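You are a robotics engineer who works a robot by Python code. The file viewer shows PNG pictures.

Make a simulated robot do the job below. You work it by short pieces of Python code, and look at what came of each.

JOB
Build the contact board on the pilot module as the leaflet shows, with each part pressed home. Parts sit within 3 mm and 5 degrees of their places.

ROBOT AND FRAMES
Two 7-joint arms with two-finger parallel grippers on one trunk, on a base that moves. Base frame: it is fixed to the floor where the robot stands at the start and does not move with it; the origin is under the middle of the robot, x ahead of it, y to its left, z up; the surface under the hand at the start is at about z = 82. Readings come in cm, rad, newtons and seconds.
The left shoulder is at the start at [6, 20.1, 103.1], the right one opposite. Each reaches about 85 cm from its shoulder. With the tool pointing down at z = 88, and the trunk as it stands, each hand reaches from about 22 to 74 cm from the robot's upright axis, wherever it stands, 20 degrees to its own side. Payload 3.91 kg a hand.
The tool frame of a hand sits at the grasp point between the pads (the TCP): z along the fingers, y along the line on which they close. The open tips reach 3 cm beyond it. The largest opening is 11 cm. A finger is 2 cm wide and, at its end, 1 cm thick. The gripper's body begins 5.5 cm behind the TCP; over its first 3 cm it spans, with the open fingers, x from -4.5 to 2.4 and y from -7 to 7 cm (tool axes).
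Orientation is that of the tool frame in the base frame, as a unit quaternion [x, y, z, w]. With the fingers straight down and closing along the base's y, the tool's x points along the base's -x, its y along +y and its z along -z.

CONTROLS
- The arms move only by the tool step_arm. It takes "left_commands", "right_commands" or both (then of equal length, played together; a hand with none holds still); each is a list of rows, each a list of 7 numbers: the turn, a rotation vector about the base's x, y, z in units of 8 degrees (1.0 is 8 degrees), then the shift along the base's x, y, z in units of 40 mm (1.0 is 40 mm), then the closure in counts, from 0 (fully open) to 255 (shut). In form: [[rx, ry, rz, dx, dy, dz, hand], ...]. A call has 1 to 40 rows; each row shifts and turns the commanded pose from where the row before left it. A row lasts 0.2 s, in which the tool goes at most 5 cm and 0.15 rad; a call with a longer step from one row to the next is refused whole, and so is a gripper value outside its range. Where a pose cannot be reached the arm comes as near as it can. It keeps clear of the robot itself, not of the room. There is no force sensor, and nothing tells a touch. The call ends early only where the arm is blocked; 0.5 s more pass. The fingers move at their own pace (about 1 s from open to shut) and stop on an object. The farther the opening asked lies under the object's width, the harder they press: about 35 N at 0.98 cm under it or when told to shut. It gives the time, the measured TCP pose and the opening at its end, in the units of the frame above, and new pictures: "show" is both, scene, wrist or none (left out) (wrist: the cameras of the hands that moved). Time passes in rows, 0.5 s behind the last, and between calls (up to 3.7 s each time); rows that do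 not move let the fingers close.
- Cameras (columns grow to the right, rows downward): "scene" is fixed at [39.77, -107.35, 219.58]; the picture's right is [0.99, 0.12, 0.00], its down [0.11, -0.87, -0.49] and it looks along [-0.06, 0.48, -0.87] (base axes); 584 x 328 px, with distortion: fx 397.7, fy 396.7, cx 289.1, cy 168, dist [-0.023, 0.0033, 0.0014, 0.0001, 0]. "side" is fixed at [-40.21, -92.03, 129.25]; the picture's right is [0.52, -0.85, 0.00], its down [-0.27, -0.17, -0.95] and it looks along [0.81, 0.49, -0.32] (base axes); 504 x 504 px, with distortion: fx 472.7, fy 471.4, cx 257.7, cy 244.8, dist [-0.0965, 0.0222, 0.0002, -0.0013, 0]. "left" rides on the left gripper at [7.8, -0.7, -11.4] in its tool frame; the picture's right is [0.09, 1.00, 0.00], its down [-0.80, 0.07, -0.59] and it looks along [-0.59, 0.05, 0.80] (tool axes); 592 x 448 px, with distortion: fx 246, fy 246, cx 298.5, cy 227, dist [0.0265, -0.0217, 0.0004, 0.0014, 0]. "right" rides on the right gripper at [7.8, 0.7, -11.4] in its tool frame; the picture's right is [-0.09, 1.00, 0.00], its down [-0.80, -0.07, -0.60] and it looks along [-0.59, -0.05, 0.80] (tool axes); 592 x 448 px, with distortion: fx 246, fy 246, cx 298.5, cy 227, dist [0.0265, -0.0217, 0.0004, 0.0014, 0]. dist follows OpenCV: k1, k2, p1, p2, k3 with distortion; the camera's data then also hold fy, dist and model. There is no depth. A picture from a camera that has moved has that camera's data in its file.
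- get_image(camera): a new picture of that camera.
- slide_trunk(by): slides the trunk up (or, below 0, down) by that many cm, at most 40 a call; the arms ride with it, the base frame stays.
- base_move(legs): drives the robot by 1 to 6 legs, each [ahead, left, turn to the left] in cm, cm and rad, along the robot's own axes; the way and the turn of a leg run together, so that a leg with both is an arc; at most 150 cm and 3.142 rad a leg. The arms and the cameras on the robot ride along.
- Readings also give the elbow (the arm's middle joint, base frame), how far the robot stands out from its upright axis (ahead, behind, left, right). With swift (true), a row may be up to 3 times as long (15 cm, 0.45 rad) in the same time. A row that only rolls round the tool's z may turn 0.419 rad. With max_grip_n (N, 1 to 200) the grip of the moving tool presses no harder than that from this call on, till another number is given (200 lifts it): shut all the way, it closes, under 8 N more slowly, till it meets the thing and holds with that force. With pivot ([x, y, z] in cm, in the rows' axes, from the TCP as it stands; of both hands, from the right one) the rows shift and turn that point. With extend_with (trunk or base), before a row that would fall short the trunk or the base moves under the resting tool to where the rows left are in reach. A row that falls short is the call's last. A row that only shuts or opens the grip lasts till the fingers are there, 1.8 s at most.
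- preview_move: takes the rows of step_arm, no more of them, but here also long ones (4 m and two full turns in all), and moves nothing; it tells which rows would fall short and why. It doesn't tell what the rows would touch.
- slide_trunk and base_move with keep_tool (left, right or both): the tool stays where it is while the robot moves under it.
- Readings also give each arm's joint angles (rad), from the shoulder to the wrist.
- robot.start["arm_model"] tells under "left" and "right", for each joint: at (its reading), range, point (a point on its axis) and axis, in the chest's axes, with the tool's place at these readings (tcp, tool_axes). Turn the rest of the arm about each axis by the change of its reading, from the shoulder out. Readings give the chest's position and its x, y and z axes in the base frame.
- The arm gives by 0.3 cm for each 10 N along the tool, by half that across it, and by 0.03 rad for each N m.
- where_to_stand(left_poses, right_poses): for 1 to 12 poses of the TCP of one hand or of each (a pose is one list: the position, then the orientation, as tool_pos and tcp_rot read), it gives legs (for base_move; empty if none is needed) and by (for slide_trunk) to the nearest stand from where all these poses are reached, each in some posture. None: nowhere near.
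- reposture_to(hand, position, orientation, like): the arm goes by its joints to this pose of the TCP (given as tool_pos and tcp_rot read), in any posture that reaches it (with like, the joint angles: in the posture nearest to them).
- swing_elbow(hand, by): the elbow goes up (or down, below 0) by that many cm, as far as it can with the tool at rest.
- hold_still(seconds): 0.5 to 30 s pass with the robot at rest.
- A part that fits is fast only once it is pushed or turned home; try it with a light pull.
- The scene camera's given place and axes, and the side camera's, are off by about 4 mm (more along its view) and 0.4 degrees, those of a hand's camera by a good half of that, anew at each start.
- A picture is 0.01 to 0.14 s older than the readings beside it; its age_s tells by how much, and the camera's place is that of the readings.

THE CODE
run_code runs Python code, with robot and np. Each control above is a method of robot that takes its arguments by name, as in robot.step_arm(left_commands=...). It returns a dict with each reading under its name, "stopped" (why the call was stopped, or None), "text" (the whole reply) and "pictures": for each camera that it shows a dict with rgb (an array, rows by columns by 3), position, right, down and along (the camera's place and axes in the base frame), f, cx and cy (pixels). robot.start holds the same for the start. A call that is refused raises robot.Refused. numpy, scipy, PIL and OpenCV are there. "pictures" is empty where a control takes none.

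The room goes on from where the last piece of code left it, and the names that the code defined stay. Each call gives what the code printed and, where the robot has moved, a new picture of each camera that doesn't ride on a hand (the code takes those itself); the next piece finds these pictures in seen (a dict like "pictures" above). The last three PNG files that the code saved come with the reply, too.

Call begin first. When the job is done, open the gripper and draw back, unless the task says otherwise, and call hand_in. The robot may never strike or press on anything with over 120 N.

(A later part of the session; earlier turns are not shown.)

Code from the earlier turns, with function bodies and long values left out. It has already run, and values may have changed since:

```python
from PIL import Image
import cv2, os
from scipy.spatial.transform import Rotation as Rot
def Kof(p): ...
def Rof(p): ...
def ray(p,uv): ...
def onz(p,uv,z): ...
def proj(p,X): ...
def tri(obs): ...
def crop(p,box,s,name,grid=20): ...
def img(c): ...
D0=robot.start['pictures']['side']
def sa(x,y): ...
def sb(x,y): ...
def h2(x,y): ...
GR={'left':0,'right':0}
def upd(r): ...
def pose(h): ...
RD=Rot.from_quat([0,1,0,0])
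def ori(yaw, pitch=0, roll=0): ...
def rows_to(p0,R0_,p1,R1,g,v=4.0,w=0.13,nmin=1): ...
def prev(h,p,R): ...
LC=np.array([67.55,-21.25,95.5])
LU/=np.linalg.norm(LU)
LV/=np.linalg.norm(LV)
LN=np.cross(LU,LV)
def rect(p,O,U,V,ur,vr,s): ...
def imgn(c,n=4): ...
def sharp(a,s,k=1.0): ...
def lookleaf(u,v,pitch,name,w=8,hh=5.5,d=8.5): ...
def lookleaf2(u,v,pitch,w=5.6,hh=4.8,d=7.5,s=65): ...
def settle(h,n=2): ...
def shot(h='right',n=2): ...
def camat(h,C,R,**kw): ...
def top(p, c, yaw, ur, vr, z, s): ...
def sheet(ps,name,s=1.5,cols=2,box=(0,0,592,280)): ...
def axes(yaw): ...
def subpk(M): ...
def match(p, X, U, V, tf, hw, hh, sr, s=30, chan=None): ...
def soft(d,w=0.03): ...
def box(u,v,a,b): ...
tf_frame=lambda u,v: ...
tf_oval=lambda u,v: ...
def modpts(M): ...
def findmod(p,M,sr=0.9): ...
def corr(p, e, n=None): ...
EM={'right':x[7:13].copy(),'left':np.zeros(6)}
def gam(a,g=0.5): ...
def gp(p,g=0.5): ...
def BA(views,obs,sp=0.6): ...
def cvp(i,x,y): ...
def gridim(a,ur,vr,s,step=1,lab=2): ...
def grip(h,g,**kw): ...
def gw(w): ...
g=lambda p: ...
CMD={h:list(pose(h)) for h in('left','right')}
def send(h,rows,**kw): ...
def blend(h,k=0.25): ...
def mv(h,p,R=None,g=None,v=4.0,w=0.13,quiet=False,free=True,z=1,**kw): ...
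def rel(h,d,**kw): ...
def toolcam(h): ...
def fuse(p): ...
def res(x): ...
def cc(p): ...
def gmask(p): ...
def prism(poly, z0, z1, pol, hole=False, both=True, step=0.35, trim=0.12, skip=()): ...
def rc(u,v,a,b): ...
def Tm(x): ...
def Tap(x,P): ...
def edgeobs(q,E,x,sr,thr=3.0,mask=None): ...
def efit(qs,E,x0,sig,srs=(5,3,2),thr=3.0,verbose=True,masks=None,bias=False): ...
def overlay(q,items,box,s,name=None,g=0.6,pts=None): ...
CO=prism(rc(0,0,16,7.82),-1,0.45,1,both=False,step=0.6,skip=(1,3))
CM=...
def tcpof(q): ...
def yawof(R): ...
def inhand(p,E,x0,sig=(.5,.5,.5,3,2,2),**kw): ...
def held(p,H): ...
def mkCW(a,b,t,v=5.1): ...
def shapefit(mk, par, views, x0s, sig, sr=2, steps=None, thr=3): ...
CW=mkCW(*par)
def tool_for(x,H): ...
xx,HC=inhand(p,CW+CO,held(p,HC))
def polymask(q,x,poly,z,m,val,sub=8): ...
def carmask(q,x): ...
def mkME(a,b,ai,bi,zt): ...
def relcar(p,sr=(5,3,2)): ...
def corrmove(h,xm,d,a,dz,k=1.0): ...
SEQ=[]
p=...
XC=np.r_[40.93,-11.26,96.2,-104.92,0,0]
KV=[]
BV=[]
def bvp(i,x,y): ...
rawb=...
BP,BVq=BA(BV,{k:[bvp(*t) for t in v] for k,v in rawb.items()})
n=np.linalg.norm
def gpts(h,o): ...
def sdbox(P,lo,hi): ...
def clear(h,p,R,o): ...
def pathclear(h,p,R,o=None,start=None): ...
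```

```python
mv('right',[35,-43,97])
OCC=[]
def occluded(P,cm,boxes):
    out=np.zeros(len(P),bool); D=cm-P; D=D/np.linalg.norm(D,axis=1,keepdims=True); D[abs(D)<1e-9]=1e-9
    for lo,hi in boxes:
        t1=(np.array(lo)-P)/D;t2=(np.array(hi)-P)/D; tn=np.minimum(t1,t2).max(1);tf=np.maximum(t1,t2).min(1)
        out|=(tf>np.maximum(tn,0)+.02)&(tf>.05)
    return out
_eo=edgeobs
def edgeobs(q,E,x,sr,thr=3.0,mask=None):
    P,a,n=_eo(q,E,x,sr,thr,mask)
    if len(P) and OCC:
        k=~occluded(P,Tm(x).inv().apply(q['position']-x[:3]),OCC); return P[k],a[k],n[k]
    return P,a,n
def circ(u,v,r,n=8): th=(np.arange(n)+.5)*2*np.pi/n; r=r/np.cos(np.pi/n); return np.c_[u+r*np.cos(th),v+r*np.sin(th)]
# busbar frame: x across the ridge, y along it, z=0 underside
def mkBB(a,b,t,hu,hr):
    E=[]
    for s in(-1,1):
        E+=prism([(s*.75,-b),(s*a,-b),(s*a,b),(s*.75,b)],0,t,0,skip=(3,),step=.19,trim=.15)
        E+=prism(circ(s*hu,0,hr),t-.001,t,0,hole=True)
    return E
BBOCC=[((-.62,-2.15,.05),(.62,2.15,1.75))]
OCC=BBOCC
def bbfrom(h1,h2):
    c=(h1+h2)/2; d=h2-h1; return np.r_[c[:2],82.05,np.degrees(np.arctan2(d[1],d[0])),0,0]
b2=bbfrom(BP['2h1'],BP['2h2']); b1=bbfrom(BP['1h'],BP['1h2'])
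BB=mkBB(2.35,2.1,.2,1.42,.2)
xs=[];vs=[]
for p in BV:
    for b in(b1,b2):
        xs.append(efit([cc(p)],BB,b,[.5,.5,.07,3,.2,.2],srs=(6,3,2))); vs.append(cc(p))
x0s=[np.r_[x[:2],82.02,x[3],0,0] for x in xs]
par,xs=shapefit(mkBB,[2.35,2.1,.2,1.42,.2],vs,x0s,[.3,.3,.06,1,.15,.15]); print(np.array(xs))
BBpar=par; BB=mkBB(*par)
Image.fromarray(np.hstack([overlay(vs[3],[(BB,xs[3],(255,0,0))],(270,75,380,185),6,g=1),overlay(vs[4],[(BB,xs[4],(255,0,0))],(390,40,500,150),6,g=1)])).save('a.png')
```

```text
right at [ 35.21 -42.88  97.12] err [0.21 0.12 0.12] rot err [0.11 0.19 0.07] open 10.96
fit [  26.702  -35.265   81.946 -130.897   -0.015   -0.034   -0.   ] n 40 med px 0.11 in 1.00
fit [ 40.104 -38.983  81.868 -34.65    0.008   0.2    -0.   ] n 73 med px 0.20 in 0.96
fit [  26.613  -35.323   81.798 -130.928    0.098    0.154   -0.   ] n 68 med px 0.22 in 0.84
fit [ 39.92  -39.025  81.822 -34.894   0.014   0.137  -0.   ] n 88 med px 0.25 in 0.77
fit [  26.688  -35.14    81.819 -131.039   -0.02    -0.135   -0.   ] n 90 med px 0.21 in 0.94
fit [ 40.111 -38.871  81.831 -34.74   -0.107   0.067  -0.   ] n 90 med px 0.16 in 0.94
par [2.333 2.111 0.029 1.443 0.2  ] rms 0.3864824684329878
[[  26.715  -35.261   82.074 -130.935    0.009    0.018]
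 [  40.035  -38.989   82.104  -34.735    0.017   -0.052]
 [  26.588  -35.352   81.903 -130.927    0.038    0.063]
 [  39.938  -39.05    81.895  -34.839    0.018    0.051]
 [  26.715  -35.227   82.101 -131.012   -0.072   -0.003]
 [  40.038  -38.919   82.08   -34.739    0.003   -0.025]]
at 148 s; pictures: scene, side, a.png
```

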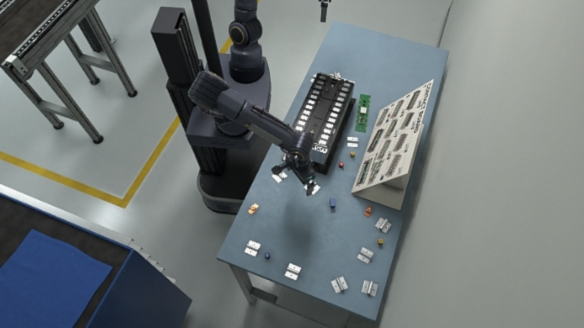

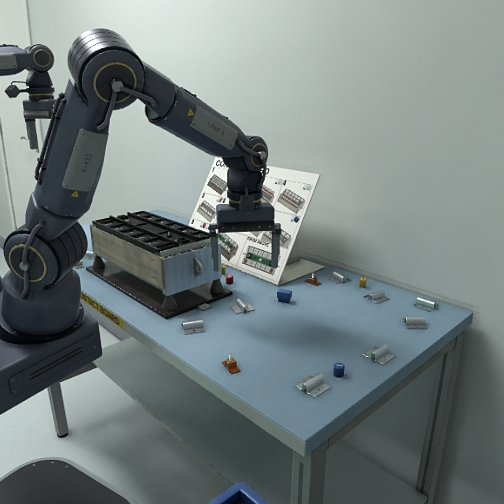

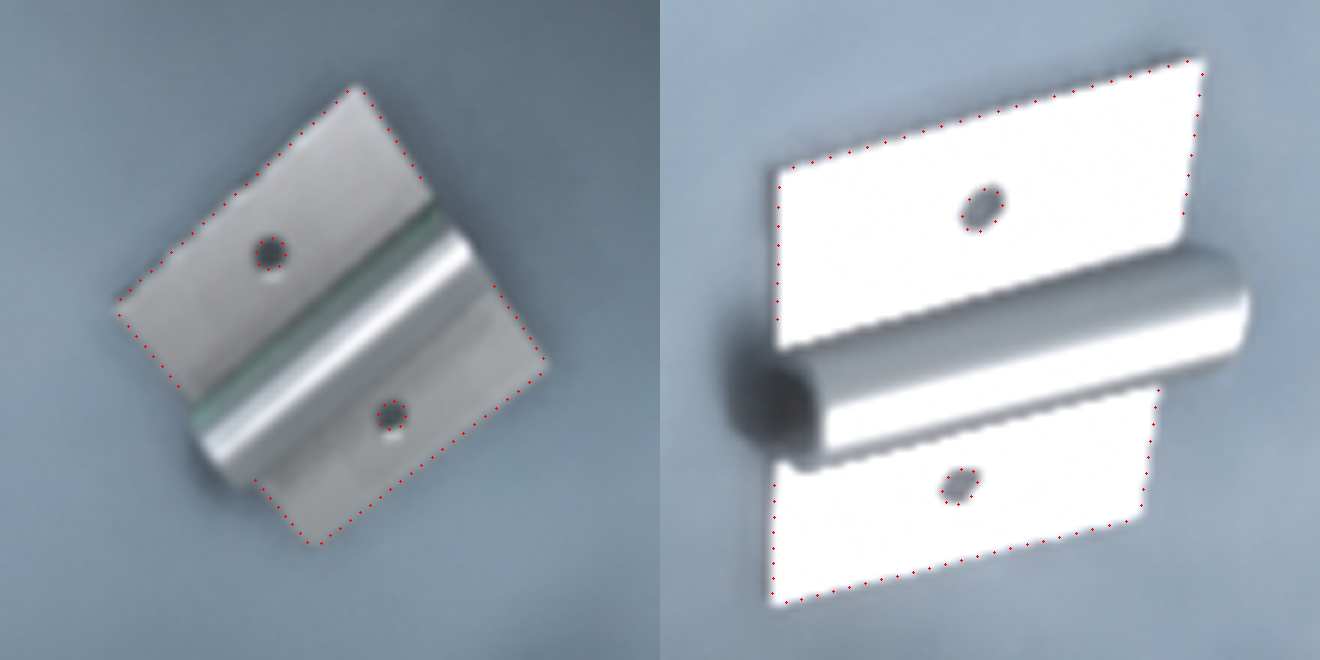

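```python
OCC=[]
def mkCW2(a,b,v):
    E=[]
    for i in range(12):
        for sv in(-1,1): E+=prism(rc((i-5.5)*2.7,sv*v,a,b),-0.001,0,1,hole=True,both=True,trim=.2)
    return E
CAROCC=[((-16,2.45,.02),(16,2.92,.97)),((-16,-2.92,.02),(16,-2.45,.97))]+[((u-.24,2.9,.02),(u+.24,7.4,.47)) for u in(-10.8,-5.4,0,5.4,10.8)]+[((u-.24,-7.4,.02),(u+.24,-2.9,.47)) for u in(-13.5,-8.1,-2.7,2.7,8.1,13.5)]
OCC=CAROCC
par,xs=shapefit(mkCW2,[.8,1.2,5.11],[cc(p) for p in KV],[XC]*4,[.1,.1,.1,.2,.15,.15]); print(np.array(xs),np.mean(xs,0))
CWpar=par; CW2=mkCW2(*par)
def mkBB(a,b,t,hu,hr):
    E=[]
    for s in(-1,1):
        E+=prism([(s*.75,-b),(s*a,-b),(s*a,b),(s*.75,b)],t-.02,t,0,skip=(3,),step=.19,trim=.15)
        E+=prism(circ(s*hu,0,hr),t-.001,t,0,hole=True)
    return E
class Part:
    def __init__(s,E,occ,hull,gz,op,rel_op,gy=90): s.E=np.array(E,float); s.occ=occ; s.hull=hull; s.gz=gz; s.op=op; s.rel_op=rel_op
BUS=Part(mkBB(2.325,2.105,.15,1.438,.2),BBOCC,[((-2.4,-2.17,0),(2.4,2.17,.2)),((-.6,-2.17,0),(.6,2.17,1.75))],3.3,2.6,2.0)
def pfit(p,part,x0,sig=(.5,.5,.07,3,.2,.2),srs=(6,3,2),q=None,**kw):
    global OCC; OCC=part.occ
    return efit([cc(p) if q is None else q],part.E,x0,sig,srs=srs,**kw)
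def upcam(p):
    t=corr(toolcam(p['hand']),EM[p['hand']]); q=dict(p); M=RD.as_matrix()
    q['position']=M@t['position']; q['right'],q['down'],q['along']=Rof(t)@M.T; return q
def wrap(a,m=360): return (a+m/2)%m-m/2
def safe(h,p,R,mn=0.8,**kw):
    c=pathclear(h,np.array(p,float),R)
    if c.min()<mn: raise Exception('clearance %s'%c)
    r=mv(h,p,R,**kw)
    if r['stopped'] or np.linalg.norm(pose(h)[0]-p)>0.7: raise Exception('not reached '+r['text'])
    return r
def zoom(p,items,X,hw=70,hh=55,s=4,q=None,g=.8):
    q=cc(p) if q is None else q; c=proj(q,np.array(X,float)); x0=int(np.clip(c[0]-hw,0,592-2*hw)); y0=int(np.clip(c[1]-hh,0,448-2*hh))
    return overlay(q,items,(x0,y0,x0+2*hw,y0+2*hh),s,g=g)
PICS=[]
def show(cols=3,name='a.png'):
    ims=list(PICS); PICS.clear()
    H=max(i.shape[0] for i in ims);W=max(i.shape[1] for i in ims); ims=[np.pad(i,((0,H-i.shape[0]),(0,W-i.shape[1]),(0,0))) for i in ims]
    cols=min(cols,len(ims))
    while len(ims)%cols: ims.append(ims[0]*0)
    Image.fromarray(np.vstack([np.hstack(ims[i:i+cols]) for i in range(0,len(ims),cols)])).save(name)
def approach(h,part,x,dyaw,off=(0,0),hs=(5,2.6)):
    # tool yaw = part yaw + dyaw ; off = grip point in the part's frame
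    x=np.array(x,float); z0=x[2]
    for k,hh in enumerate(hs):
        tg=Tap(x,[off[0],off[1],part.gz+hh]); tg[2]=z0+part.gz+hh
        if k==0: safe(h,tg,ori(x[3]+dyaw),g=gw(part.op),quiet=True,z=3)
        else:
            c=CMD[h][0]+tg-t; c[2]=tg[2]; safe(h,c,Rot.from_euler('z',wrap(x[3]+dyaw-yawof(R)[0]),degrees=True)*CMD[h][1],v=1.5,quiet=True,free=False)
        p=shot(h); x=pfit(p,part,np.r_[x[:2],z0,x[3],0,0],srs=(7,4,2) if k==0 else (4,2)); t,R=tcpof(cc(p))
        print('   tcp in part',Tm(x).inv().apply(t-x[:3]),'dyaw %.2f'%wrap(yawof(R)[0]-x[3]-dyaw))
    PICS.append(zoom(p,[(part.E,x,(255,0,0))],x[:3]))
    if efit.inl<.6: raise Exception('poor fit')
    return x,t,R,z0
def grab(h,part,x,t,R,z0,dyaw,off=(0,0),lift=2.0,**kw):
    tg=Tap(x,[off[0],off[1],part.gz]); c=CMD[h][0]+tg-t; c[2]=z0+part.gz
    safe(h,c,Rot.from_euler('z',wrap(x[3]+dyaw-yawof(R)[0]),degrees=True)*CMD[h][1],v=.9,quiet=True,free=False)
    print('   at',pose(h)[0],'cmd',c)
    print('   grip',grip(h,255,**kw))
    rel(h,[0,0,lift],v=1,quiet=True,free=False)
    p=shot(h); print('   open',p['open'])
    o=Rot.from_euler('z',-dyaw,degrees=True).apply([-off[0],-off[1],-part.gz])
    return handfit(p,part,np.r_[o,-dyaw,0,0])
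def handfit(p,part,x0,sig=(.2,.06,.08,1,.5,.5),srs=(5,3,2)):
    q=upcam(p); xi=pfit(p,part,x0,sig,srs=srs,q=q)
    PICS.append(zoom(p,[(part.E,xi,(255,0,0))],xi[:3],q=q)); return xi
def Hof(xi): return (RD.inv().apply(xi[:3]),RD.inv()*Tm(xi))
b2=np.array([40.0,-39.0,82.0,-34.8,0,0]); b1=np.array([26.67,-35.28,82.0,-130.95,0,0])
mv('right',[38.5,-44,97],ori(55.2))
a=approach('right',BUS,b2,90)
show()
```

```text
par [0.773 1.196 5.119] rms 0.7866209542914195
[[  40.929  -11.25    96.03  -105.001   -0.176   -0.159]
 [  40.933  -11.31    96.018 -105.04    -0.171   -0.001]
 [  40.948  -11.346   96.064 -104.91    -0.073   -0.212]
 [  40.915  -11.176   96.06  -104.909    0.079    0.165]] [  40.932  -11.271   96.043 -104.965   -0.085   -0.052]
right at [ 38.47 -43.92  97.06] err [-0.03  0.08  0.06] rot err [ 0.16 -0.3   0.24] open 10.96
fit [ 39.904 -38.947  82.003 -34.927   0.041  -0.018   0.   ] n 74 med px 0.08 in 1.00
   tcp in part [0.112 0.01  8.195] dyaw 0.17
Traceback (most recent call last):
  File "code30", line 72, in <module>
    a=approach('right',BUS,b2,90)
  File "code30", line 51, in approach
    c=CMD[h][0]+tg-t; c[2]=tg[2]; safe(h,c,Rot.from_euler('z',wrap(x[3]+dyaw-yawof(R)[0]),degrees=True)*CMD[h][1],v=1.5,quiet=True,free=False)
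                                  ~~~~^^^^^^^^^^^^^^^^^^^^^^^^^^^^^^^^^^^^^^^^^^^^^^^^^^^^^^^^^^^^^^^^^^^^^^^^^^^^^^^^^^^^^^^^^^^^^^^^^^^^^^^^
  File "code30", line 30, in safe
    if c.min()<mn: raise Exception('clearance %s'%c)
                   ^^^^^^^^^^^^^^^^^^^^^^^^^^^^^^^^^
Exception: clearance [ 0.6 11.2 27.6]
at 151 s; pictures: scene, side
```

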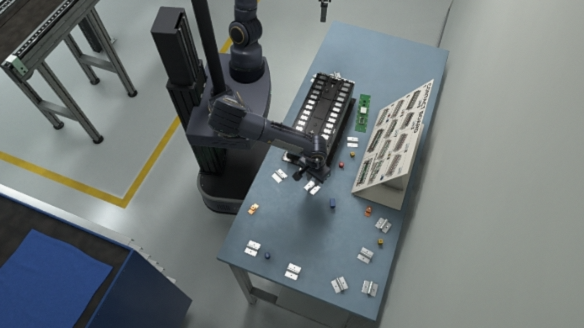

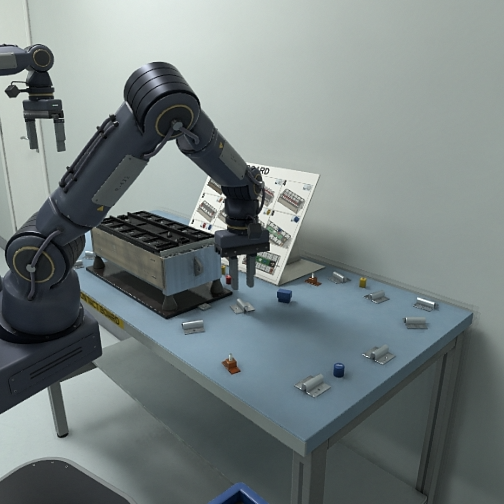

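```python
d=imgn('side',4); s_=imgn('scene',4)
t,R=pose('right')
W=R.apply(gpts('right',2.6))+t
a=overlay(d,[(W,np.zeros(6),(255,0,0)),([(u,0,z) for u in(18.3,21) for z in(-8,-2)],XC,(0,255,0))],(170,170,300,320),7,g=.6)
b=overlay(s_,[(W,np.zeros(6),(255,0,0)),([(u,0,z) for u in(18.3,21) for z in(-8,-2)],XC,(0,255,0))],(275,130,350,205),10,g=.6)
PICS.clear(); PICS+= [a,b]; show()
X,e=tri([(cc(KV[3]),(456/2.5,(1044-700)/2.5)),(cc(BV[0]),(1100/2,335/2)),(D0,sb(491,380))]); print(Tm(XC).inv().apply(X-XC[:3]),e)
```

```text
[21.172  0.014 -4.618] [array([-2.2,  0.4]), array([7.4, 8.2]), array([-0.9,  1.7])]
at 151 s; pictures: a.png
```

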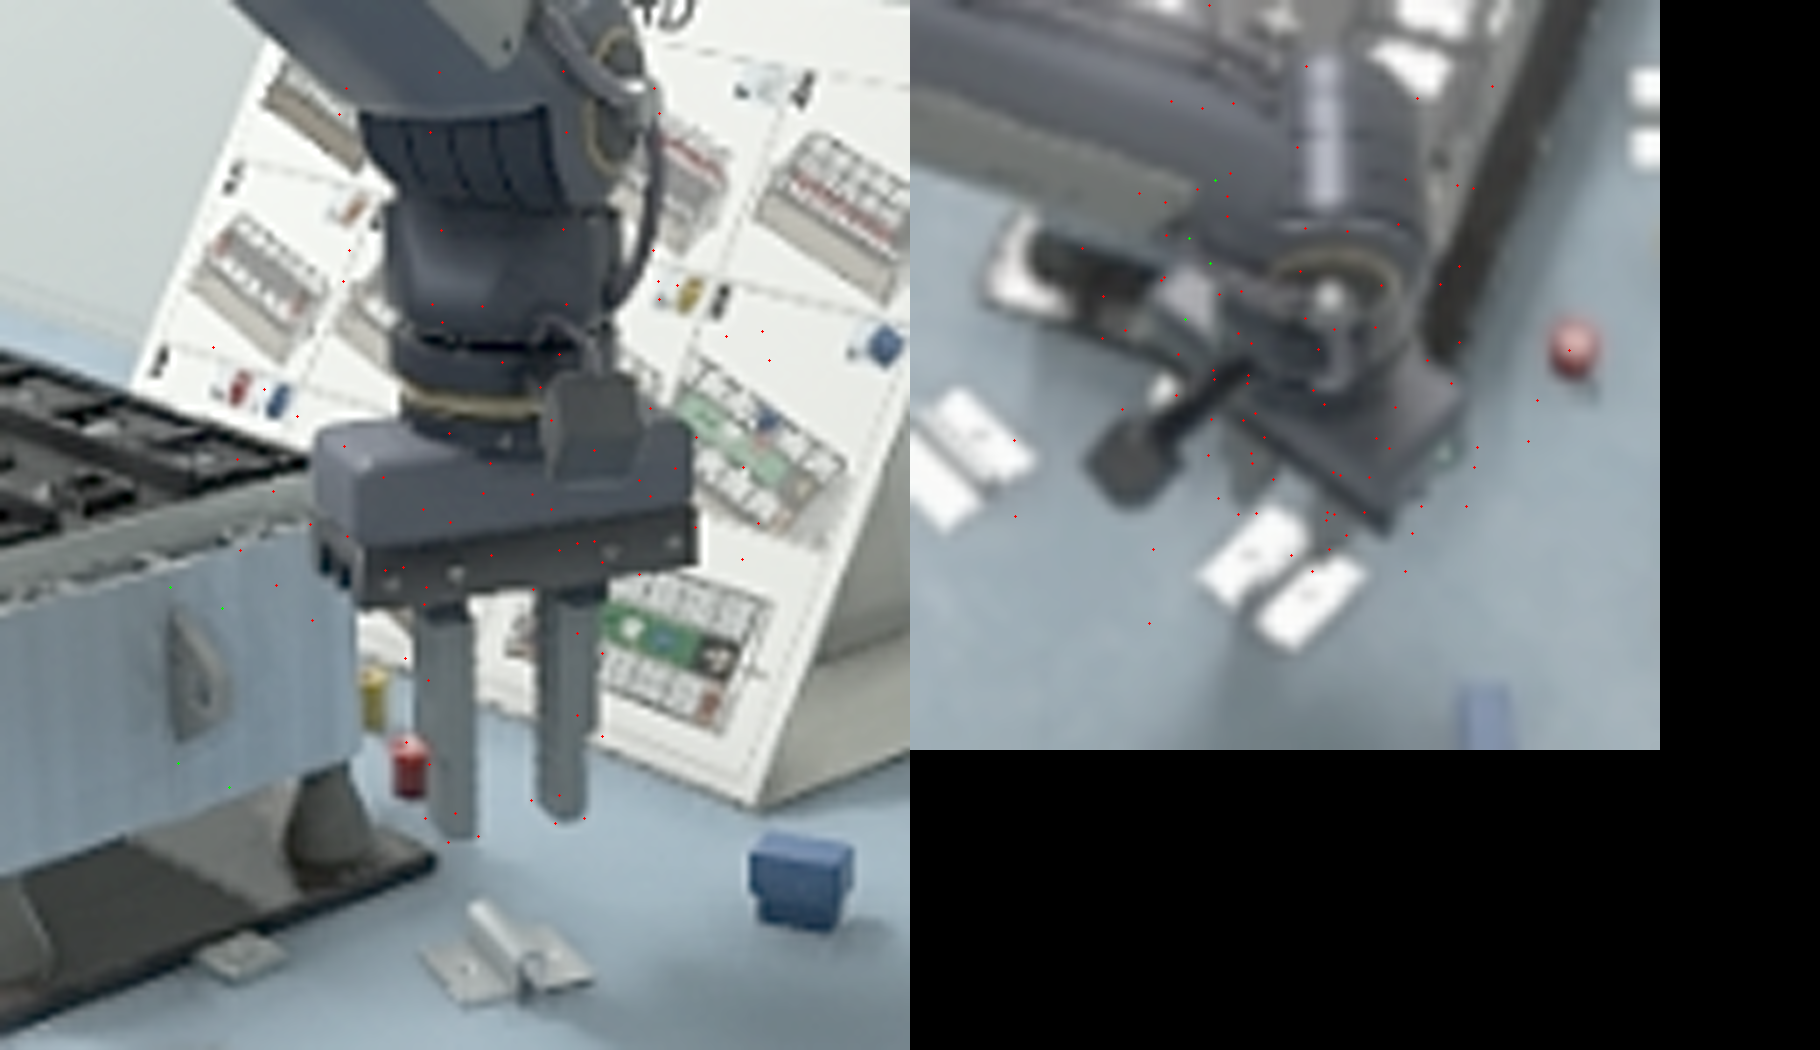

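```python
def gpts(h,o):
    P=[(x,sy*(o/2+y),z) for x in(-1,1) for sy in(-1,1) for y,z in((0,3),(1,3),(1.6,.3),(1.6,-2.5),(1.6,-5.5))]
    P+=[(x,y,z) for x in(-2.5,2.5) for y in np.linspace(-6.8,6.8,9) for z in(-5.5,-8,-10.8)]
    P+=[(-4.6,y,z) for y in(-3,0,3) for z in(-6,-8.5,-11)]
    P+=[(4.6*np.cos(a),4.6*np.sin(a),z) for a in np.arange(12)*np.pi/6 for z in(-13,-17)]+[(6*np.cos(a),6*np.sin(a),z) for a in np.arange(12)*np.pi/6 for z in(-21,-26)]
    P+=[(x,y,z) for x in(6.3,11.3) for y in(-2.8,0,2.8) for z in(-10,-15.5)]
    return np.array(P,float)
b2=np.array([39.93,-38.96,82.0,-34.9,0,0])
a=approach('right',BUS,b2,90)
xi=grab('right',BUS,*a,90)
show()
```

```text
fit [ 39.934 -38.895  82.019 -34.817   0.034  -0.002   0.   ] n 74 med px 0.10 in 1.00
   tcp in part [-0.004 -0.026  8.317] dyaw 0.04
fit [ 39.929 -38.813  82.025 -34.721   0.009   0.01    0.   ] n 56 med px 0.08 in 1.00
   tcp in part [0.011 0.031 5.861] dyaw -0.04
   at [ 39.92 -38.96  85.31] cmd [ 39.905 -38.946  85.3  ]
   grip 1.11
   open 1.11
fit [  0.08   -0.033  -3.214 -90.421  -0.076   0.105   0.   ] n 40 med px 0.10 in 0.90
at 157 s; pictures: scene, side, a.png
```

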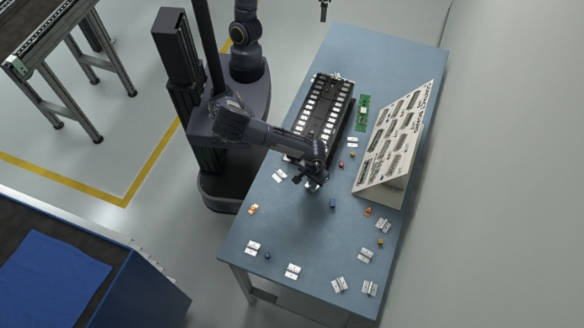

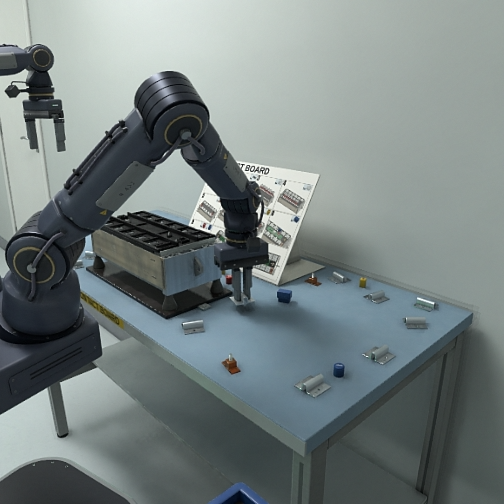

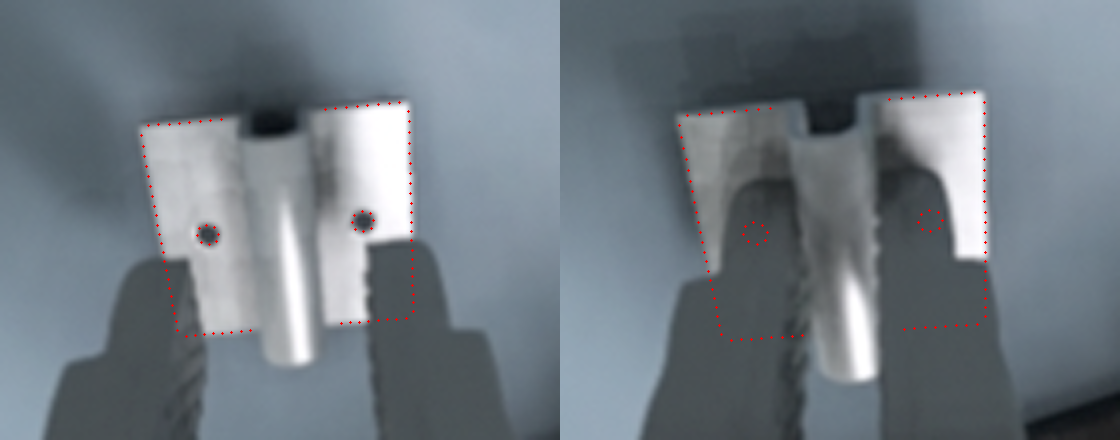

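```python
XC=np.r_[40.93,-11.27,96.18,-104.95,0,0]
def shiftE(E,x):
    E=np.array(E,float).copy(); R=Tm(np.r_[x,0,0][:6]); E[:,:3]=R.apply(E[:,:3])+x[:3]; E[:,3:6]=R.apply(E[:,3:6]); E[:,6:9]=R.apply(E[:,6:9]); E[:,10]+=x[2]; return E
def shiftB(B,x):
    out=[]
    for lo,hi in B:
        P=Tm(np.r_[x,0,0][:6]).apply([lo,hi])+x[:3]; out.append((P.min(0),P.max(0)))
    return out
CW3=shiftE(CW2,np.array([0,0,-.13,0]))
PLACED=[]
def carE():
    E=[CW3,np.array(CM),np.array(CO)]; occ=list(CAROCC)
    keep=np.ones(len(CW3),bool)
    for part,x in PLACED:
        for lo,hi in shiftB(part.hull,x): keep&=~((CW3[:,0]>lo[0])&(CW3[:,0]<hi[0])&(CW3[:,1]>lo[1])&(CW3[:,1]<hi[1]))
        E.append(shiftE(part.E,x)); occ+=shiftB(part.occ,x)
    E[0]=CW3[keep]
    return np.vstack(E),occ
def hullmask(q,part,x):
    m=gmask(q)
    for lo,hi in part.hull:
        P=[(a,b,c) for a in np.linspace(lo[0],hi[0],5) for b in(lo[1],hi[1]) for c in(lo[2],hi[2])]
        W=Tap(x,np.array(P)); fr=(W-q['position'])@Rof(q).T; W=W[fr[:,2]>.45*np.linalg.norm(fr,axis=1)]
        m2=np.zeros_like(m); cv2.fillConvexPoly(m2,cv2.convexHull(np.round(proj(q,W)).astype('i4')),1); m|=cv2.dilate(m2,np.ones((7,7),'u1'))
    return m
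def measure(h,part,xi,tg,srs=(4,2),pic=False,refit=False):
    global OCC
    p=shot(h); q=cc(p)
    if refit: 
        x2=pfit(p,part,xi,(.1,.05,.05,.5,.5,.5),srs=(3,2),q=upcam(p),verbose=False); print('   in hand',x2,'n',efit.n,'inl %.2f'%efit.inl)
    xp=held(p,Hof(xi)); E,OCC=carE(); m=hullmask(q,part,xp)
    xk=efit([q],E,XC,[.12,.12,.1,.2,.15,.15],srs=srs,masks=[m],verbose=False,bias=True)
    d=Tm(xk).inv().apply(xp[:3]-xk[:3])-tg[:3]; a=(Tm(xk).inv()*Tm(xp)).as_euler('ZYX',degrees=True); a[0]=wrap(a[0]-tg[3])
    print('   off',d,'ang',np.round(a,2),'| carrier',xk[:4]-XC[:4],'n',efit.n,'med %.2f'%efit.med,'inl %.2f'%efit.inl,'cmdz %.2f'%CMD[h][0][2],'z',p['tcp'][2])
    if pic: PICS.append(zoom(p,[(E,xk,(0,255,0)),(part.E,xp,(255,0,0))],xp[:3]+[0,0,0],hw=110,hh=80,s=3))
    measure.p=p
    return xk,d,a
def tgt_tool(xi,tg,dz):
    x=np.r_[Tap(XC,np.array(tg[:3])+[0,0,dz]),XC[3]+tg[3],0,0]; return tool_for(x,Hof(xi))
def carry(h,xi,tg,dz=3.0,zs=106):
    p0=CMD[h][0].copy(); pt,Rt=tgt_tool(xi,tg,dz)
    if p0[2]<zs-.5: safe(h,np.r_[p0[:2],zs],CMD[h][1],quiet=True,z=0)
    safe(h,np.r_[pt[:2],max(zs,pt[2])],Rt,quiet=True); safe(h,pt,Rt,v=2,quiet=True)
def align(h,part,xi,tg,hs=(1.5,.9),tol=.06,extra=3):
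    xk,d,a=measure(h,part,xi,tg,srs=(5,3,2),refit=True)
    hs=list(hs)+[hs[-1]]*extra
    for k,z in enumerate(hs):
        e=Tm(xk).apply([-d[0],-d[1],0]); e[2]=z-d[2]
        mv(h,CMD[h][0]+e*[.9,.9,1],Rot.from_euler('z',-a[0]*.8,degrees=True)*CMD[h][1],v=.8,free=False,quiet=True)
        xk,d,a=measure(h,part,xi,tg)
        if k>=len(hs)-extra-1 and max(abs(d[:2]))<tol and abs(a[0])<.5: break
    p=measure.p; E,_=carE(); xp=held(p,Hof(xi)); PICS.append(zoom(p,[(E,xk,(0,255,0)),(part.E,xp,(255,0,0))],xp[:3],hw=110,hh=80,s=3))
    return xk,d,a
tg=np.array([13.5,5.11,0,0])
carry('right',xi,tg)
xk,d,a=align('right',BUS,xi,tg,hs=(1.8,1.1))
show()
```

```text
Traceback (most recent call last):
  File "code33", line 56, in <module>
    carry('right',xi,tg)
    ~~~~~^^^^^^^^^^^^^^^
  File "code33", line 44, in carry
    safe(h,np.r_[pt[:2],max(zs,pt[2])],Rt,quiet=True); safe(h,pt,Rt,v=2,quiet=True)
                                                       ~~~~^^^^^^^^^^^^^^^^^^^^^^^^
  File "code30", line 30, in safe
    if c.min()<mn: raise Exception('clearance %s'%c)
                   ^^^^^^^^^^^^^^^^^^^^^^^^^^^^^^^^^
Exception: clearance [ 0.2 21.2 31.6]
at 161 s; pictures: scene, side
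```

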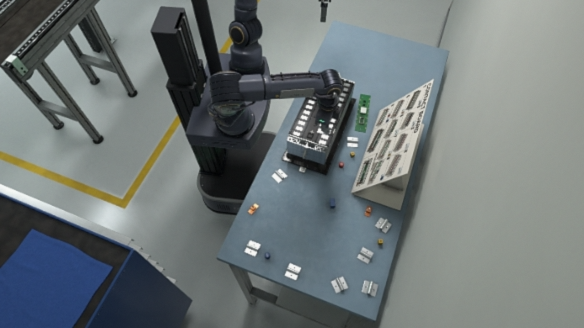

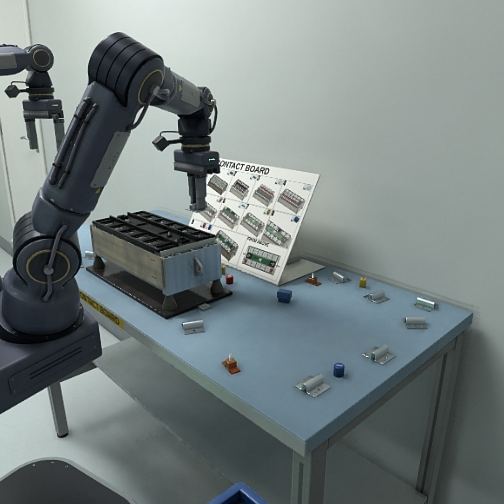

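```python
def carry(h,xi,tg,dz=3.0,zs=106):
    p0=CMD[h][0].copy(); pt,Rt=tgt_tool(xi,tg,dz)
    if p0[2]<zs-.5: safe(h,np.r_[p0[:2],zs],CMD[h][1],quiet=True,z=0)
    safe(h,np.r_[pt[:2],max(zs,pt[2])],Rt,quiet=True); safe(h,pt,Rt,v=2,quiet=True,mn=-1)
carry('right',xi,tg)
xk,d,a=align('right',BUS,xi,tg,hs=(1.8,1.1))
show()
```

```text
in hand [  0.044  -0.009  -3.193 -90.135  -0.064  -0.054] n 40 inl 0.97
   off [ 0.213 -0.035  3.209] ang [-0.36 -0.2  -0.03] | carrier [-0.002  0.092 -0.024  0.06 ] n 176 med 0.24 inl 0.88 cmdz 102.43 z 102.55
   off [0.022 0.017 1.683] ang [ 0.11 -0.1  -0.01] | carrier [-0.023 -0.025 -0.04   0.019] n 162 med 0.25 inl 0.86 cmdz 101.02 z 101.07
   off [-0.014 -0.003  1.094] ang [ 0.14 -0.05 -0.  ] | carrier [-0.063  0.054 -0.02   0.016] n 159 med 0.25 inl 0.86 cmdz 100.44 z 100.45
at 165 s; pictures: scene, side, a.png
```

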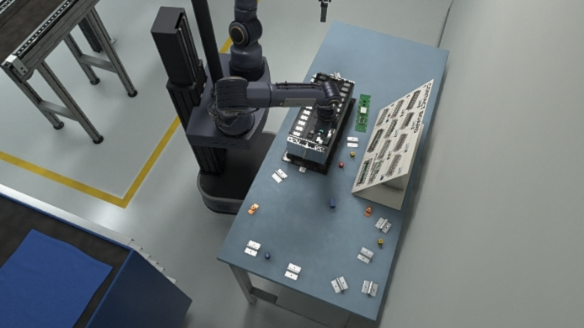

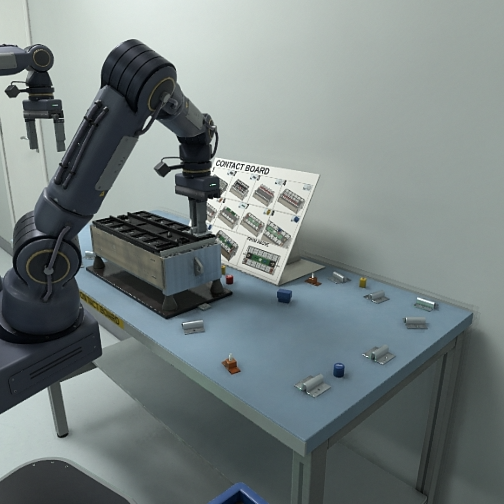

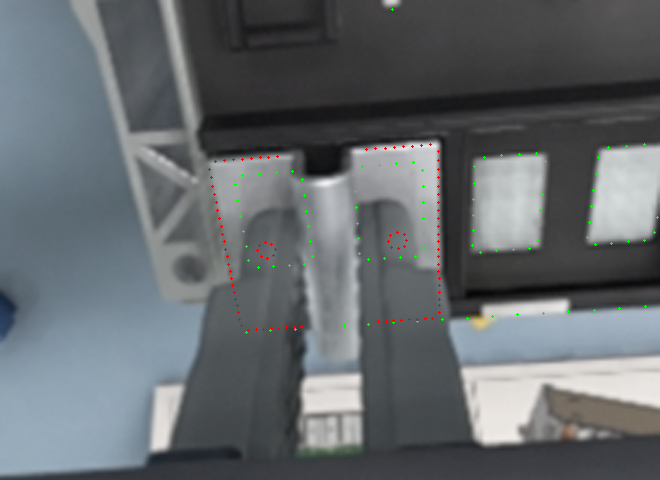

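```python
for dz in(-.4,-.3,-.3,-.25,-.25,-.25,-.25):
    rel('right',[0,0,dz],v=.3,free=False,quiet=True); xk,d,a=measure('right',BUS,xi,tg,refit=True)
measure('right',BUS,xi,tg,pic=True); show()
```

```text
in hand [  0.016  -0.017  -3.157 -90.211  -0.127  -0.093] n 40 inl 1.00
   off [-0.039 -0.013  0.671] ang [ 0.12 -0.05 -0.  ] | carrier [0.068 0.043 0.034 0.032] n 154 med 0.26 inl 0.85 cmdz 100.04 z 100.11
   in hand [  0.005  -0.027  -3.117 -90.194  -0.193  -0.179] n 40 inl 0.93
   off [-0.078  0.05   0.453] ang [ 0.02 -0.15  0.13] | carrier [-0.     0.13  -0.032  0.07 ] n 151 med 0.29 inl 0.81 cmdz 99.74 z 99.78
   in hand [  0.166  -0.018  -3.161 -90.362  -0.215   0.147] n 38 inl 0.92
   off [-0.017  0.057  0.099] ang [ 0.07 -0.2   0.11] | carrier [-0.071  0.014  0.037  0.091] n 145 med 0.32 inl 0.83 cmdz 99.44 z 99.59
   in hand [  0.239  -0.036  -3.147 -90.535  -0.217  -0.025] n 38 inl 0.92
   off [0.011 0.01  0.013] ang [-0.05 -0.23  0.03] | carrier [-0.119  0.029 -0.001  0.173] n 145 med 0.31 inl 0.83 cmdz 99.19 z 99.36
   in hand [  0.238  -0.037  -3.143 -90.584  -0.216  -0.025] n 38 inl 0.92
   off [0.012 0.01  0.01 ] ang [-0.04 -0.24  0.09] | carrier [-0.119  0.025 -0.002  0.178] n 145 med 0.30 inl 0.84 cmdz 98.94 z 99.35
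   in hand [  0.239  -0.036  -3.141 -90.546  -0.217  -0.012] n 38 inl 0.89
   off [0.01  0.011 0.005] ang [-0.06 -0.28  0.12] | carrier [-0.124  0.027  0.011  0.19 ] n 145 med 0.30 inl 0.83 cmdz 98.69 z 99.35
   in hand [  0.239  -0.037  -3.14  -90.573  -0.216  -0.021] n 38 inl 0.89
   off [0.009 0.011 0.006] ang [-0.07 -0.34  0.22] | carrier [-0.111  0.003  0.064  0.188] n 145 med 0.28 inl 0.86 cmdz 98.44 z 99.35
   off [0.009 0.011 0.009] ang [-0.07 -0.37  0.24] | carrier [-0.111 -0.001  0.055  0.19 ] n 144 med 0.27 inl 0.85 cmdz 98.44 z 99.35
at 174 s; pictures: scene, side, a.png
```

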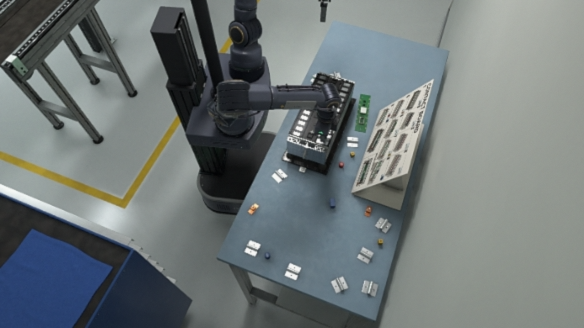

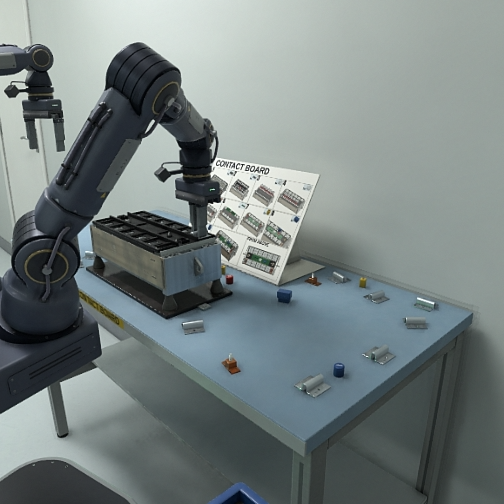

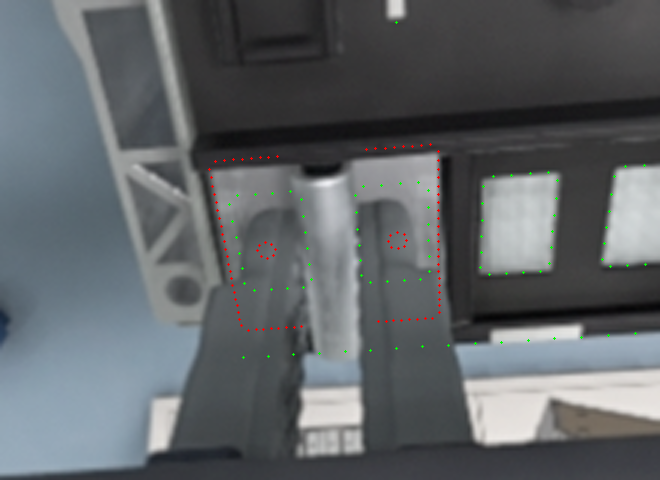

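```python
for dz in(.9,.2,.2):
    rel('right',[0,0,dz],v=.5,free=False,quiet=True); xk,d,a=measure('right',BUS,xi,tg,refit=True)
```

```text
in hand [  0.239  -0.036  -3.141 -90.564  -0.218  -0.006] n 38 inl 0.89
   off [0.011 0.012 0.015] ang [-0.07 -0.39  0.15] | carrier [-0.114 -0.002  0.049  0.182] n 146 med 0.29 inl 0.84 cmdz 99.34 z 99.35
   in hand [  0.239  -0.037  -3.14  -90.566  -0.221  -0.014] n 38 inl 0.89
   off [0.012 0.011 0.017] ang [-0.07 -0.38  0.16] | carrier [-0.113 -0.001  0.051  0.185] n 146 med 0.30 inl 0.84 cmdz 99.54 z 99.36
   in hand [  0.114  -0.03   -3.106 -90.438  -0.229  -0.046] n 40 inl 0.95
   off [-0.055 -0.058  0.433] ang [-0.06 -0.25  0.1 ] | carrier [ 0.015 -0.003 -0.051  0.047] n 155 med 0.30 inl 0.83 cmdz 99.74 z 99.82
at 177 s; pictures: scene, side
```

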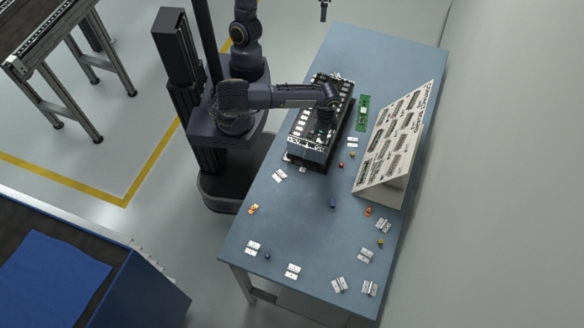

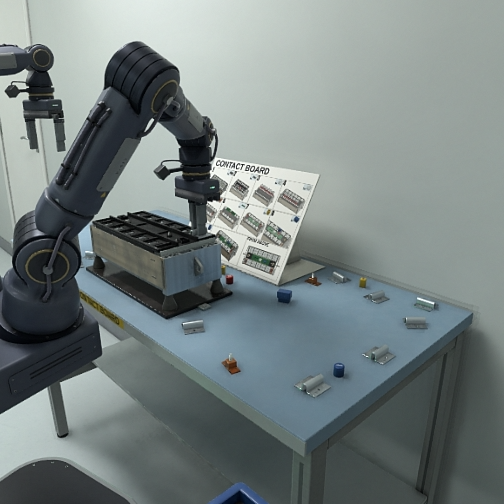

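```python
def insert(h,part,xi,tg,xk,d,over=.8,pull=.13,fix=True):
    e=Tm(xk).apply([-d[0],-d[1],0])*(.8 if fix else 0); e[2]=0
    z0=CMD[h][0][2]-d[2]
    c=CMD[h][0]+e; 
    if d[2]>.65: c[2]=z0+.55; mv(h,c,v=.4,free=False,quiet=True,z=0)
    c[2]=z0-over; mv(h,c,v=.25,free=False,quiet=True,z=2)
    xk,d,a=measure(h,part,xi,tg); z0=CMD[h][0][2]+over+d[2]; dp=d.copy()
    c[2]=z0+pull; mv(h,c,v=.35,free=False,quiet=True,z=2)
    xk,d,a=measure(h,part,xi,tg,pic=True)
    c[2]=z0-.3; mv(h,c,v=.35,free=False,quiet=True,z=1)
    c[2]=z0-.03; mv(h,c,v=.35,free=False,quiet=True,z=0)
    return dp,d
def release(h,part,tg,up=4):
    grip(h,gw(part.rel_op)); settle(h,1); rel(h,[0,0,up],v=1.5,quiet=True); PLACED.append((part,np.array(tg,float)))
def inspect(h,part,tg,pic=True):
    global OCC
    p=shot(h); q=cc(p); sv=list(PLACED); PLACED[:]=[z for z in PLACED if np.abs(z[1]-tg).max()>.01]; E,OCC=carE(); PLACED[:]=sv
    xw=np.r_[Tap(XC,tg[:3]),XC[3]+tg[3],0,0]
    xk=efit([q],E,XC,[.12,.12,.1,.2,.15,.15],srs=(4,2),masks=[hullmask(q,part,xw)],verbose=False,bias=True)
    OCC=list(part.occ)+shiftB(shiftB(CAROCC,np.r_[-np.array(tg[:3]),0]),np.array([0,0,0,-tg[3]]))
    xw=np.r_[Tap(xk,tg[:3]),xk[3]+tg[3],xk[4:]]; xp=efit([q],part.E,xw,[.3,.3,.1,3,1,1],srs=(4,2),verbose=False)
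    print('   placed off',Tm(xk).inv().apply(xp[:3]-xk[:3])-tg[:3],'yaw %.2f'%wrap(xp[3]-xk[3]-tg[3]),'n',efit.n,'inl %.2f'%efit.inl)
    if pic: PICS.append(zoom(p,[(part.E,xw,(255,0,0))],xw[:3],hw=110,hh=80,s=3))
dp,d=insert('right',BUS,xi,tg,xk,d)
if abs(d[2])<.08: release('right',BUS,tg); inspect('right',BUS,tg)
show()
```

```text
off [-0.056  0.081 -0.027] ang [-0.08 -0.23  0.19] | carrier [-0.055  0.102  0.029  0.059] n 145 med 0.33 inl 0.83 cmdz 98.51 z 99.35
   off [-0.02   0.07   0.045] ang [ 0.07 -0.13 -0.01] | carrier [-0.008  0.017  0.097 -0.009] n 145 med 0.31 inl 0.83 cmdz 99.41 z 99.56
   placed off [-0.078  0.016  0.102] yaw 0.16 n 46 inl 0.96
at 184 s; pictures: scene, side, a.png
```

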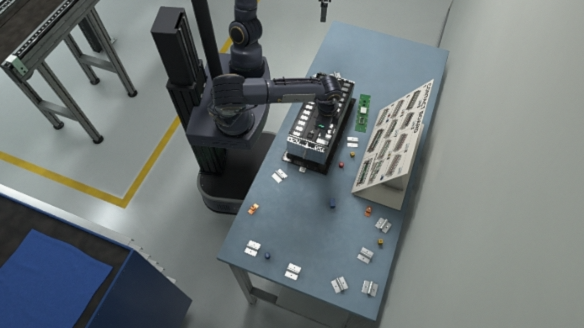

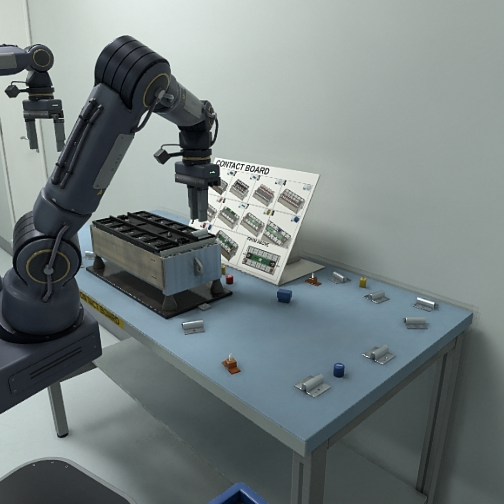

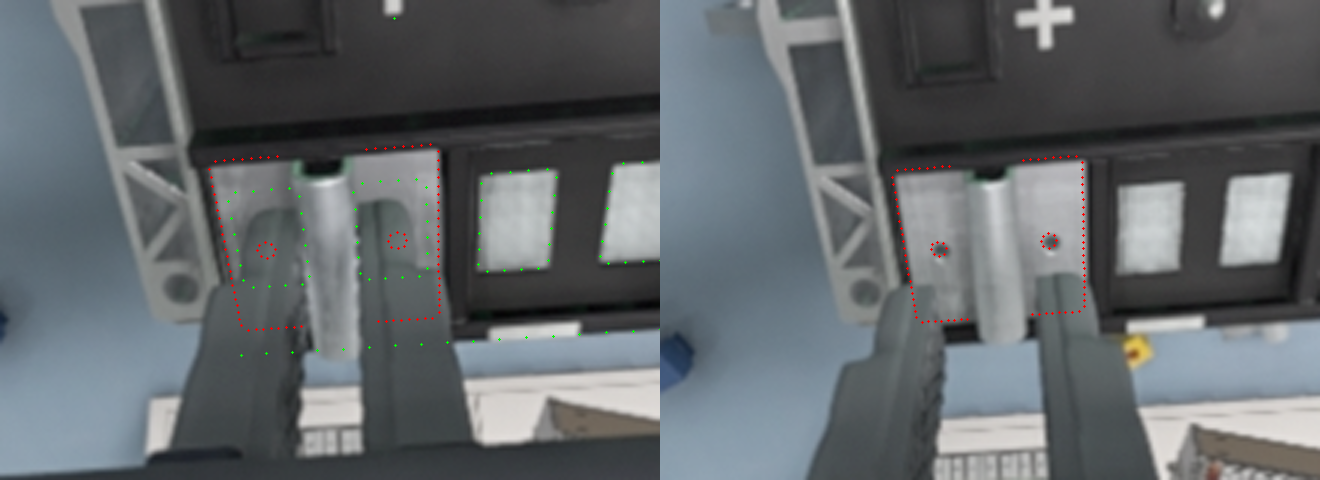

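```python
PLACED.clear()
rel('right',[0,0,-3.93],v=1,free=False,quiet=True)
print(grip('right',255))
p=shot(); xk,d,a=measure('right',BUS,xi,tg,refit=True)
for dz in(.08,.08,.08,.08):
    rel('right',[0,0,dz],v=.5,free=False,quiet=True); xk,d,a=measure('right',BUS,xi,tg,refit=True)
```

```text
1.07
   in hand [  0.112  -0.022  -3.189 -90.522  -0.094  -0.019] n 40 inl 0.93
   off [0.006 0.143 0.005] ang [-0.19 -0.37 -0.07] | carrier [-0.052  0.099  0.035  0.164] n 142 med 0.32 inl 0.84 cmdz 99.32 z 99.4
   in hand [  0.113  -0.022  -3.186 -90.494  -0.091  -0.048] n 40 inl 0.93
   off [0.006 0.141 0.008] ang [-0.2  -0.35 -0.05] | carrier [-0.057  0.098  0.026  0.171] n 142 med 0.31 inl 0.83 cmdz 99.40 z 99.4
   in hand [  0.111  -0.024  -3.179 -90.487  -0.108  -0.05 ] n 40 inl 0.93
   off [0.005 0.142 0.006] ang [-0.23 -0.35 -0.06] | carrier [-0.047  0.096  0.028  0.132] n 142 med 0.31 inl 0.85 cmdz 99.48 z 99.4
   in hand [  0.112  -0.021  -3.185 -90.445  -0.092  -0.038] n 40 inl 0.90
   off [0.005 0.141 0.008] ang [-0.24 -0.31 -0.01] | carrier [-0.062  0.095  0.03   0.202] n 141 med 0.29 inl 0.87 cmdz 99.56 z 99.4
   in hand [  0.073  -0.033  -3.143 -90.581  -0.157  -0.069] n 40 inl 1.00
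   off [0.029 0.075 0.256] ang [ 0.04 -0.21 -0.01] | carrier [0.011 0.003 0.026 0.069] n 149 med 0.28 inl 0.79 cmdz 99.64 z 99.69
at 191 s; pictures: scene, side
```

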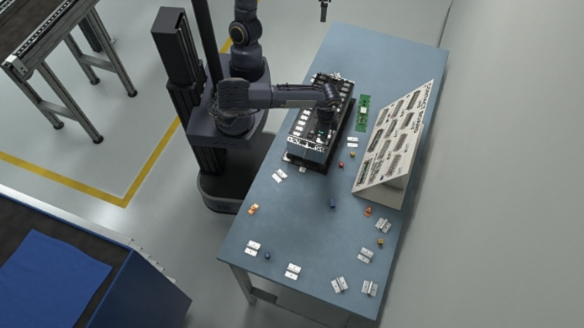

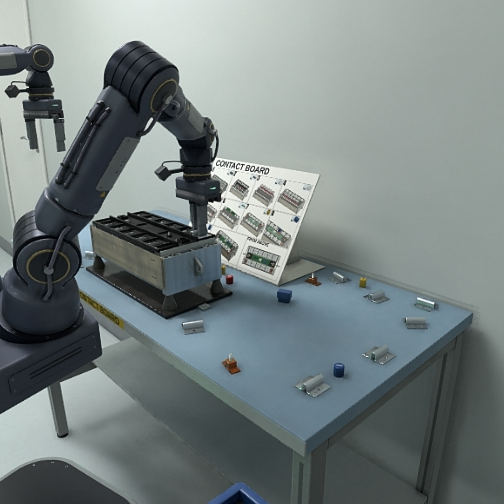

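```python
rel('right',[0,0,.8],v=.5,free=False,quiet=True); xk,d,a=measure('right',BUS,xi,tg,refit=True)
for dz in(.08,.08,.08,.08,-.08,-.08,-.08):
    rel('right',[0,0,dz],v=.5,free=False,quiet=True); xk,d,a=measure('right',BUS,xi,tg)
```

```text
in hand [ -0.103   0.005  -3.17  -90.176  -0.022  -0.033] n 41 inl 0.90
   off [0.035 0.073 0.981] ang [ 0.02 -0.14 -0.03] | carrier [-0.019  0.163 -0.019  0.117] n 151 med 0.28 inl 0.85 cmdz 100.44 z 100.42
   off [-0.031  0.046  1.106] ang [ 0.03 -0.1  -0.03] | carrier [ 0.13   0.115 -0.043  0.076] n 154 med 0.29 inl 0.87 cmdz 100.52 z 100.48
   off [0.012 0.056 1.246] ang [ 0.11 -0.08 -0.04] | carrier [-0.028  0.034 -0.083  0.03 ] n 157 med 0.28 inl 0.87 cmdz 100.60 z 100.61
   off [0.01  0.057 1.241] ang [ 0.12 -0.07 -0.04] | carrier [-0.028  0.037 -0.084  0.024] n 157 med 0.29 inl 0.86 cmdz 100.68 z 100.6
   off [-0.038  0.03   1.382] ang [ 0.04 -0.14 -0.03] | carrier [0.095 0.017 0.014 0.101] n 159 med 0.26 inl 0.87 cmdz 100.76 z 100.82
   off [-0.003  0.043  1.28 ] ang [ 0.06 -0.07 -0.1 ] | carrier [0.06  0.109 0.034 0.057] n 157 med 0.28 inl 0.87 cmdz 100.68 z 100.7
   off [-0.067  0.016  1.206] ang [ 0.08 -0.09 -0.05] | carrier [ 0.007  0.077 -0.021  0.069] n 159 med 0.30 inl 0.86 cmdz 100.60 z 100.64
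   off [-0.013  0.036  1.172] ang [ 0.05 -0.12 -0.08] | carrier [ 0.011  0.047 -0.014  0.07 ] n 157 med 0.32 inl 0.87 cmdz 100.52 z 100.52
at 200 s; pictures: scene, side
```

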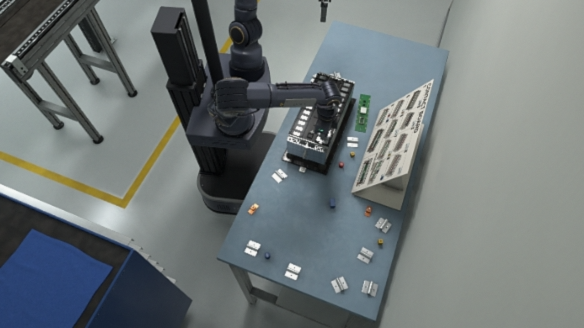

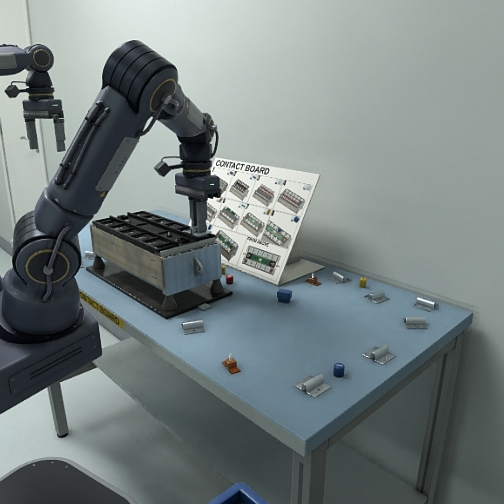

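```python
def qm(h,part,xi,tg):
    import io,contextlib
    with contextlib.redirect_stdout(io.StringIO()): xk,d,a=measure(h,part,xi,tg)
    print('cmdz %.2f'%CMD[h][0][2],'off',d,'ang',np.round(a,2)); return xk,d,a
rel('right',Tm(XC).apply([.015,-.04,0])+[0,0,-.5],v=.5,free=False,quiet=True); qm('right',BUS,xi,tg)
for dz in[-.1]*8+[-.3,-.3,-.3,-.25]:
    rel('right',[0,0,dz],v=.5,free=False,quiet=True); xk,d,a=qm('right',BUS,xi,tg)
for z in (99.3,99.4,99.47,99.54):
    c=CMD['right'][0].copy(); c[2]=z; mv('right',c,v=.5,free=False,quiet=True); xk,d,a=qm('right',BUS,xi,tg)
```

```text
cmdz 100.02 off [0.041 0.059 0.713] ang [-0.17 -0.03  0.16]
cmdz 99.92 off [-0.023  0.06   0.528] ang [-0.18 -0.13  0.17]
cmdz 99.82 off [0.011 0.07  0.453] ang [-0.11 -0.1  -0.03]
cmdz 99.72 off [-0.032  0.068  0.392] ang [-0.01  0.03 -0.01]
cmdz 99.62 off [-0.016  0.077  0.299] ang [-0.07 -0.11 -0.06]
cmdz 99.52 off [-0.04   0.061  0.171] ang [-0.13  0.06  0.15]
cmdz 99.42 off [0.003 0.065 0.039] ang [-0.22 -0.09  0.21]
cmdz 99.32 off [0.01  0.087 0.036] ang [-0.19 -0.13  0.1 ]
cmdz 99.22 off [0.008 0.121 0.029] ang [-0.22 -0.14  0.08]
cmdz 98.92 off [0.017 0.134 0.021] ang [-0.19 -0.14  0.14]
cmdz 98.62 off [0.01  0.141 0.014] ang [-0.23 -0.21  0.16]
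cmdz 98.32 off [0.012 0.142 0.006] ang [-0.21 -0.17  0.33]
cmdz 98.07 off [ 0.013  0.145 -0.002] ang [-0.19 -0.17  0.39]
cmdz 99.30 off [0.014 0.143 0.004] ang [-0.18 -0.16  0.28]
cmdz 99.40 off [0.014 0.143 0.003] ang [-0.19 -0.15  0.28]
cmdz 99.47 off [0.011 0.141 0.005] ang [-0.22 -0.08  0.36]
cmdz 99.54 off [0.007 0.141 0.004] ang [-0.25 -0.12  0.35]
at 218 s; pictures: scene, side
```

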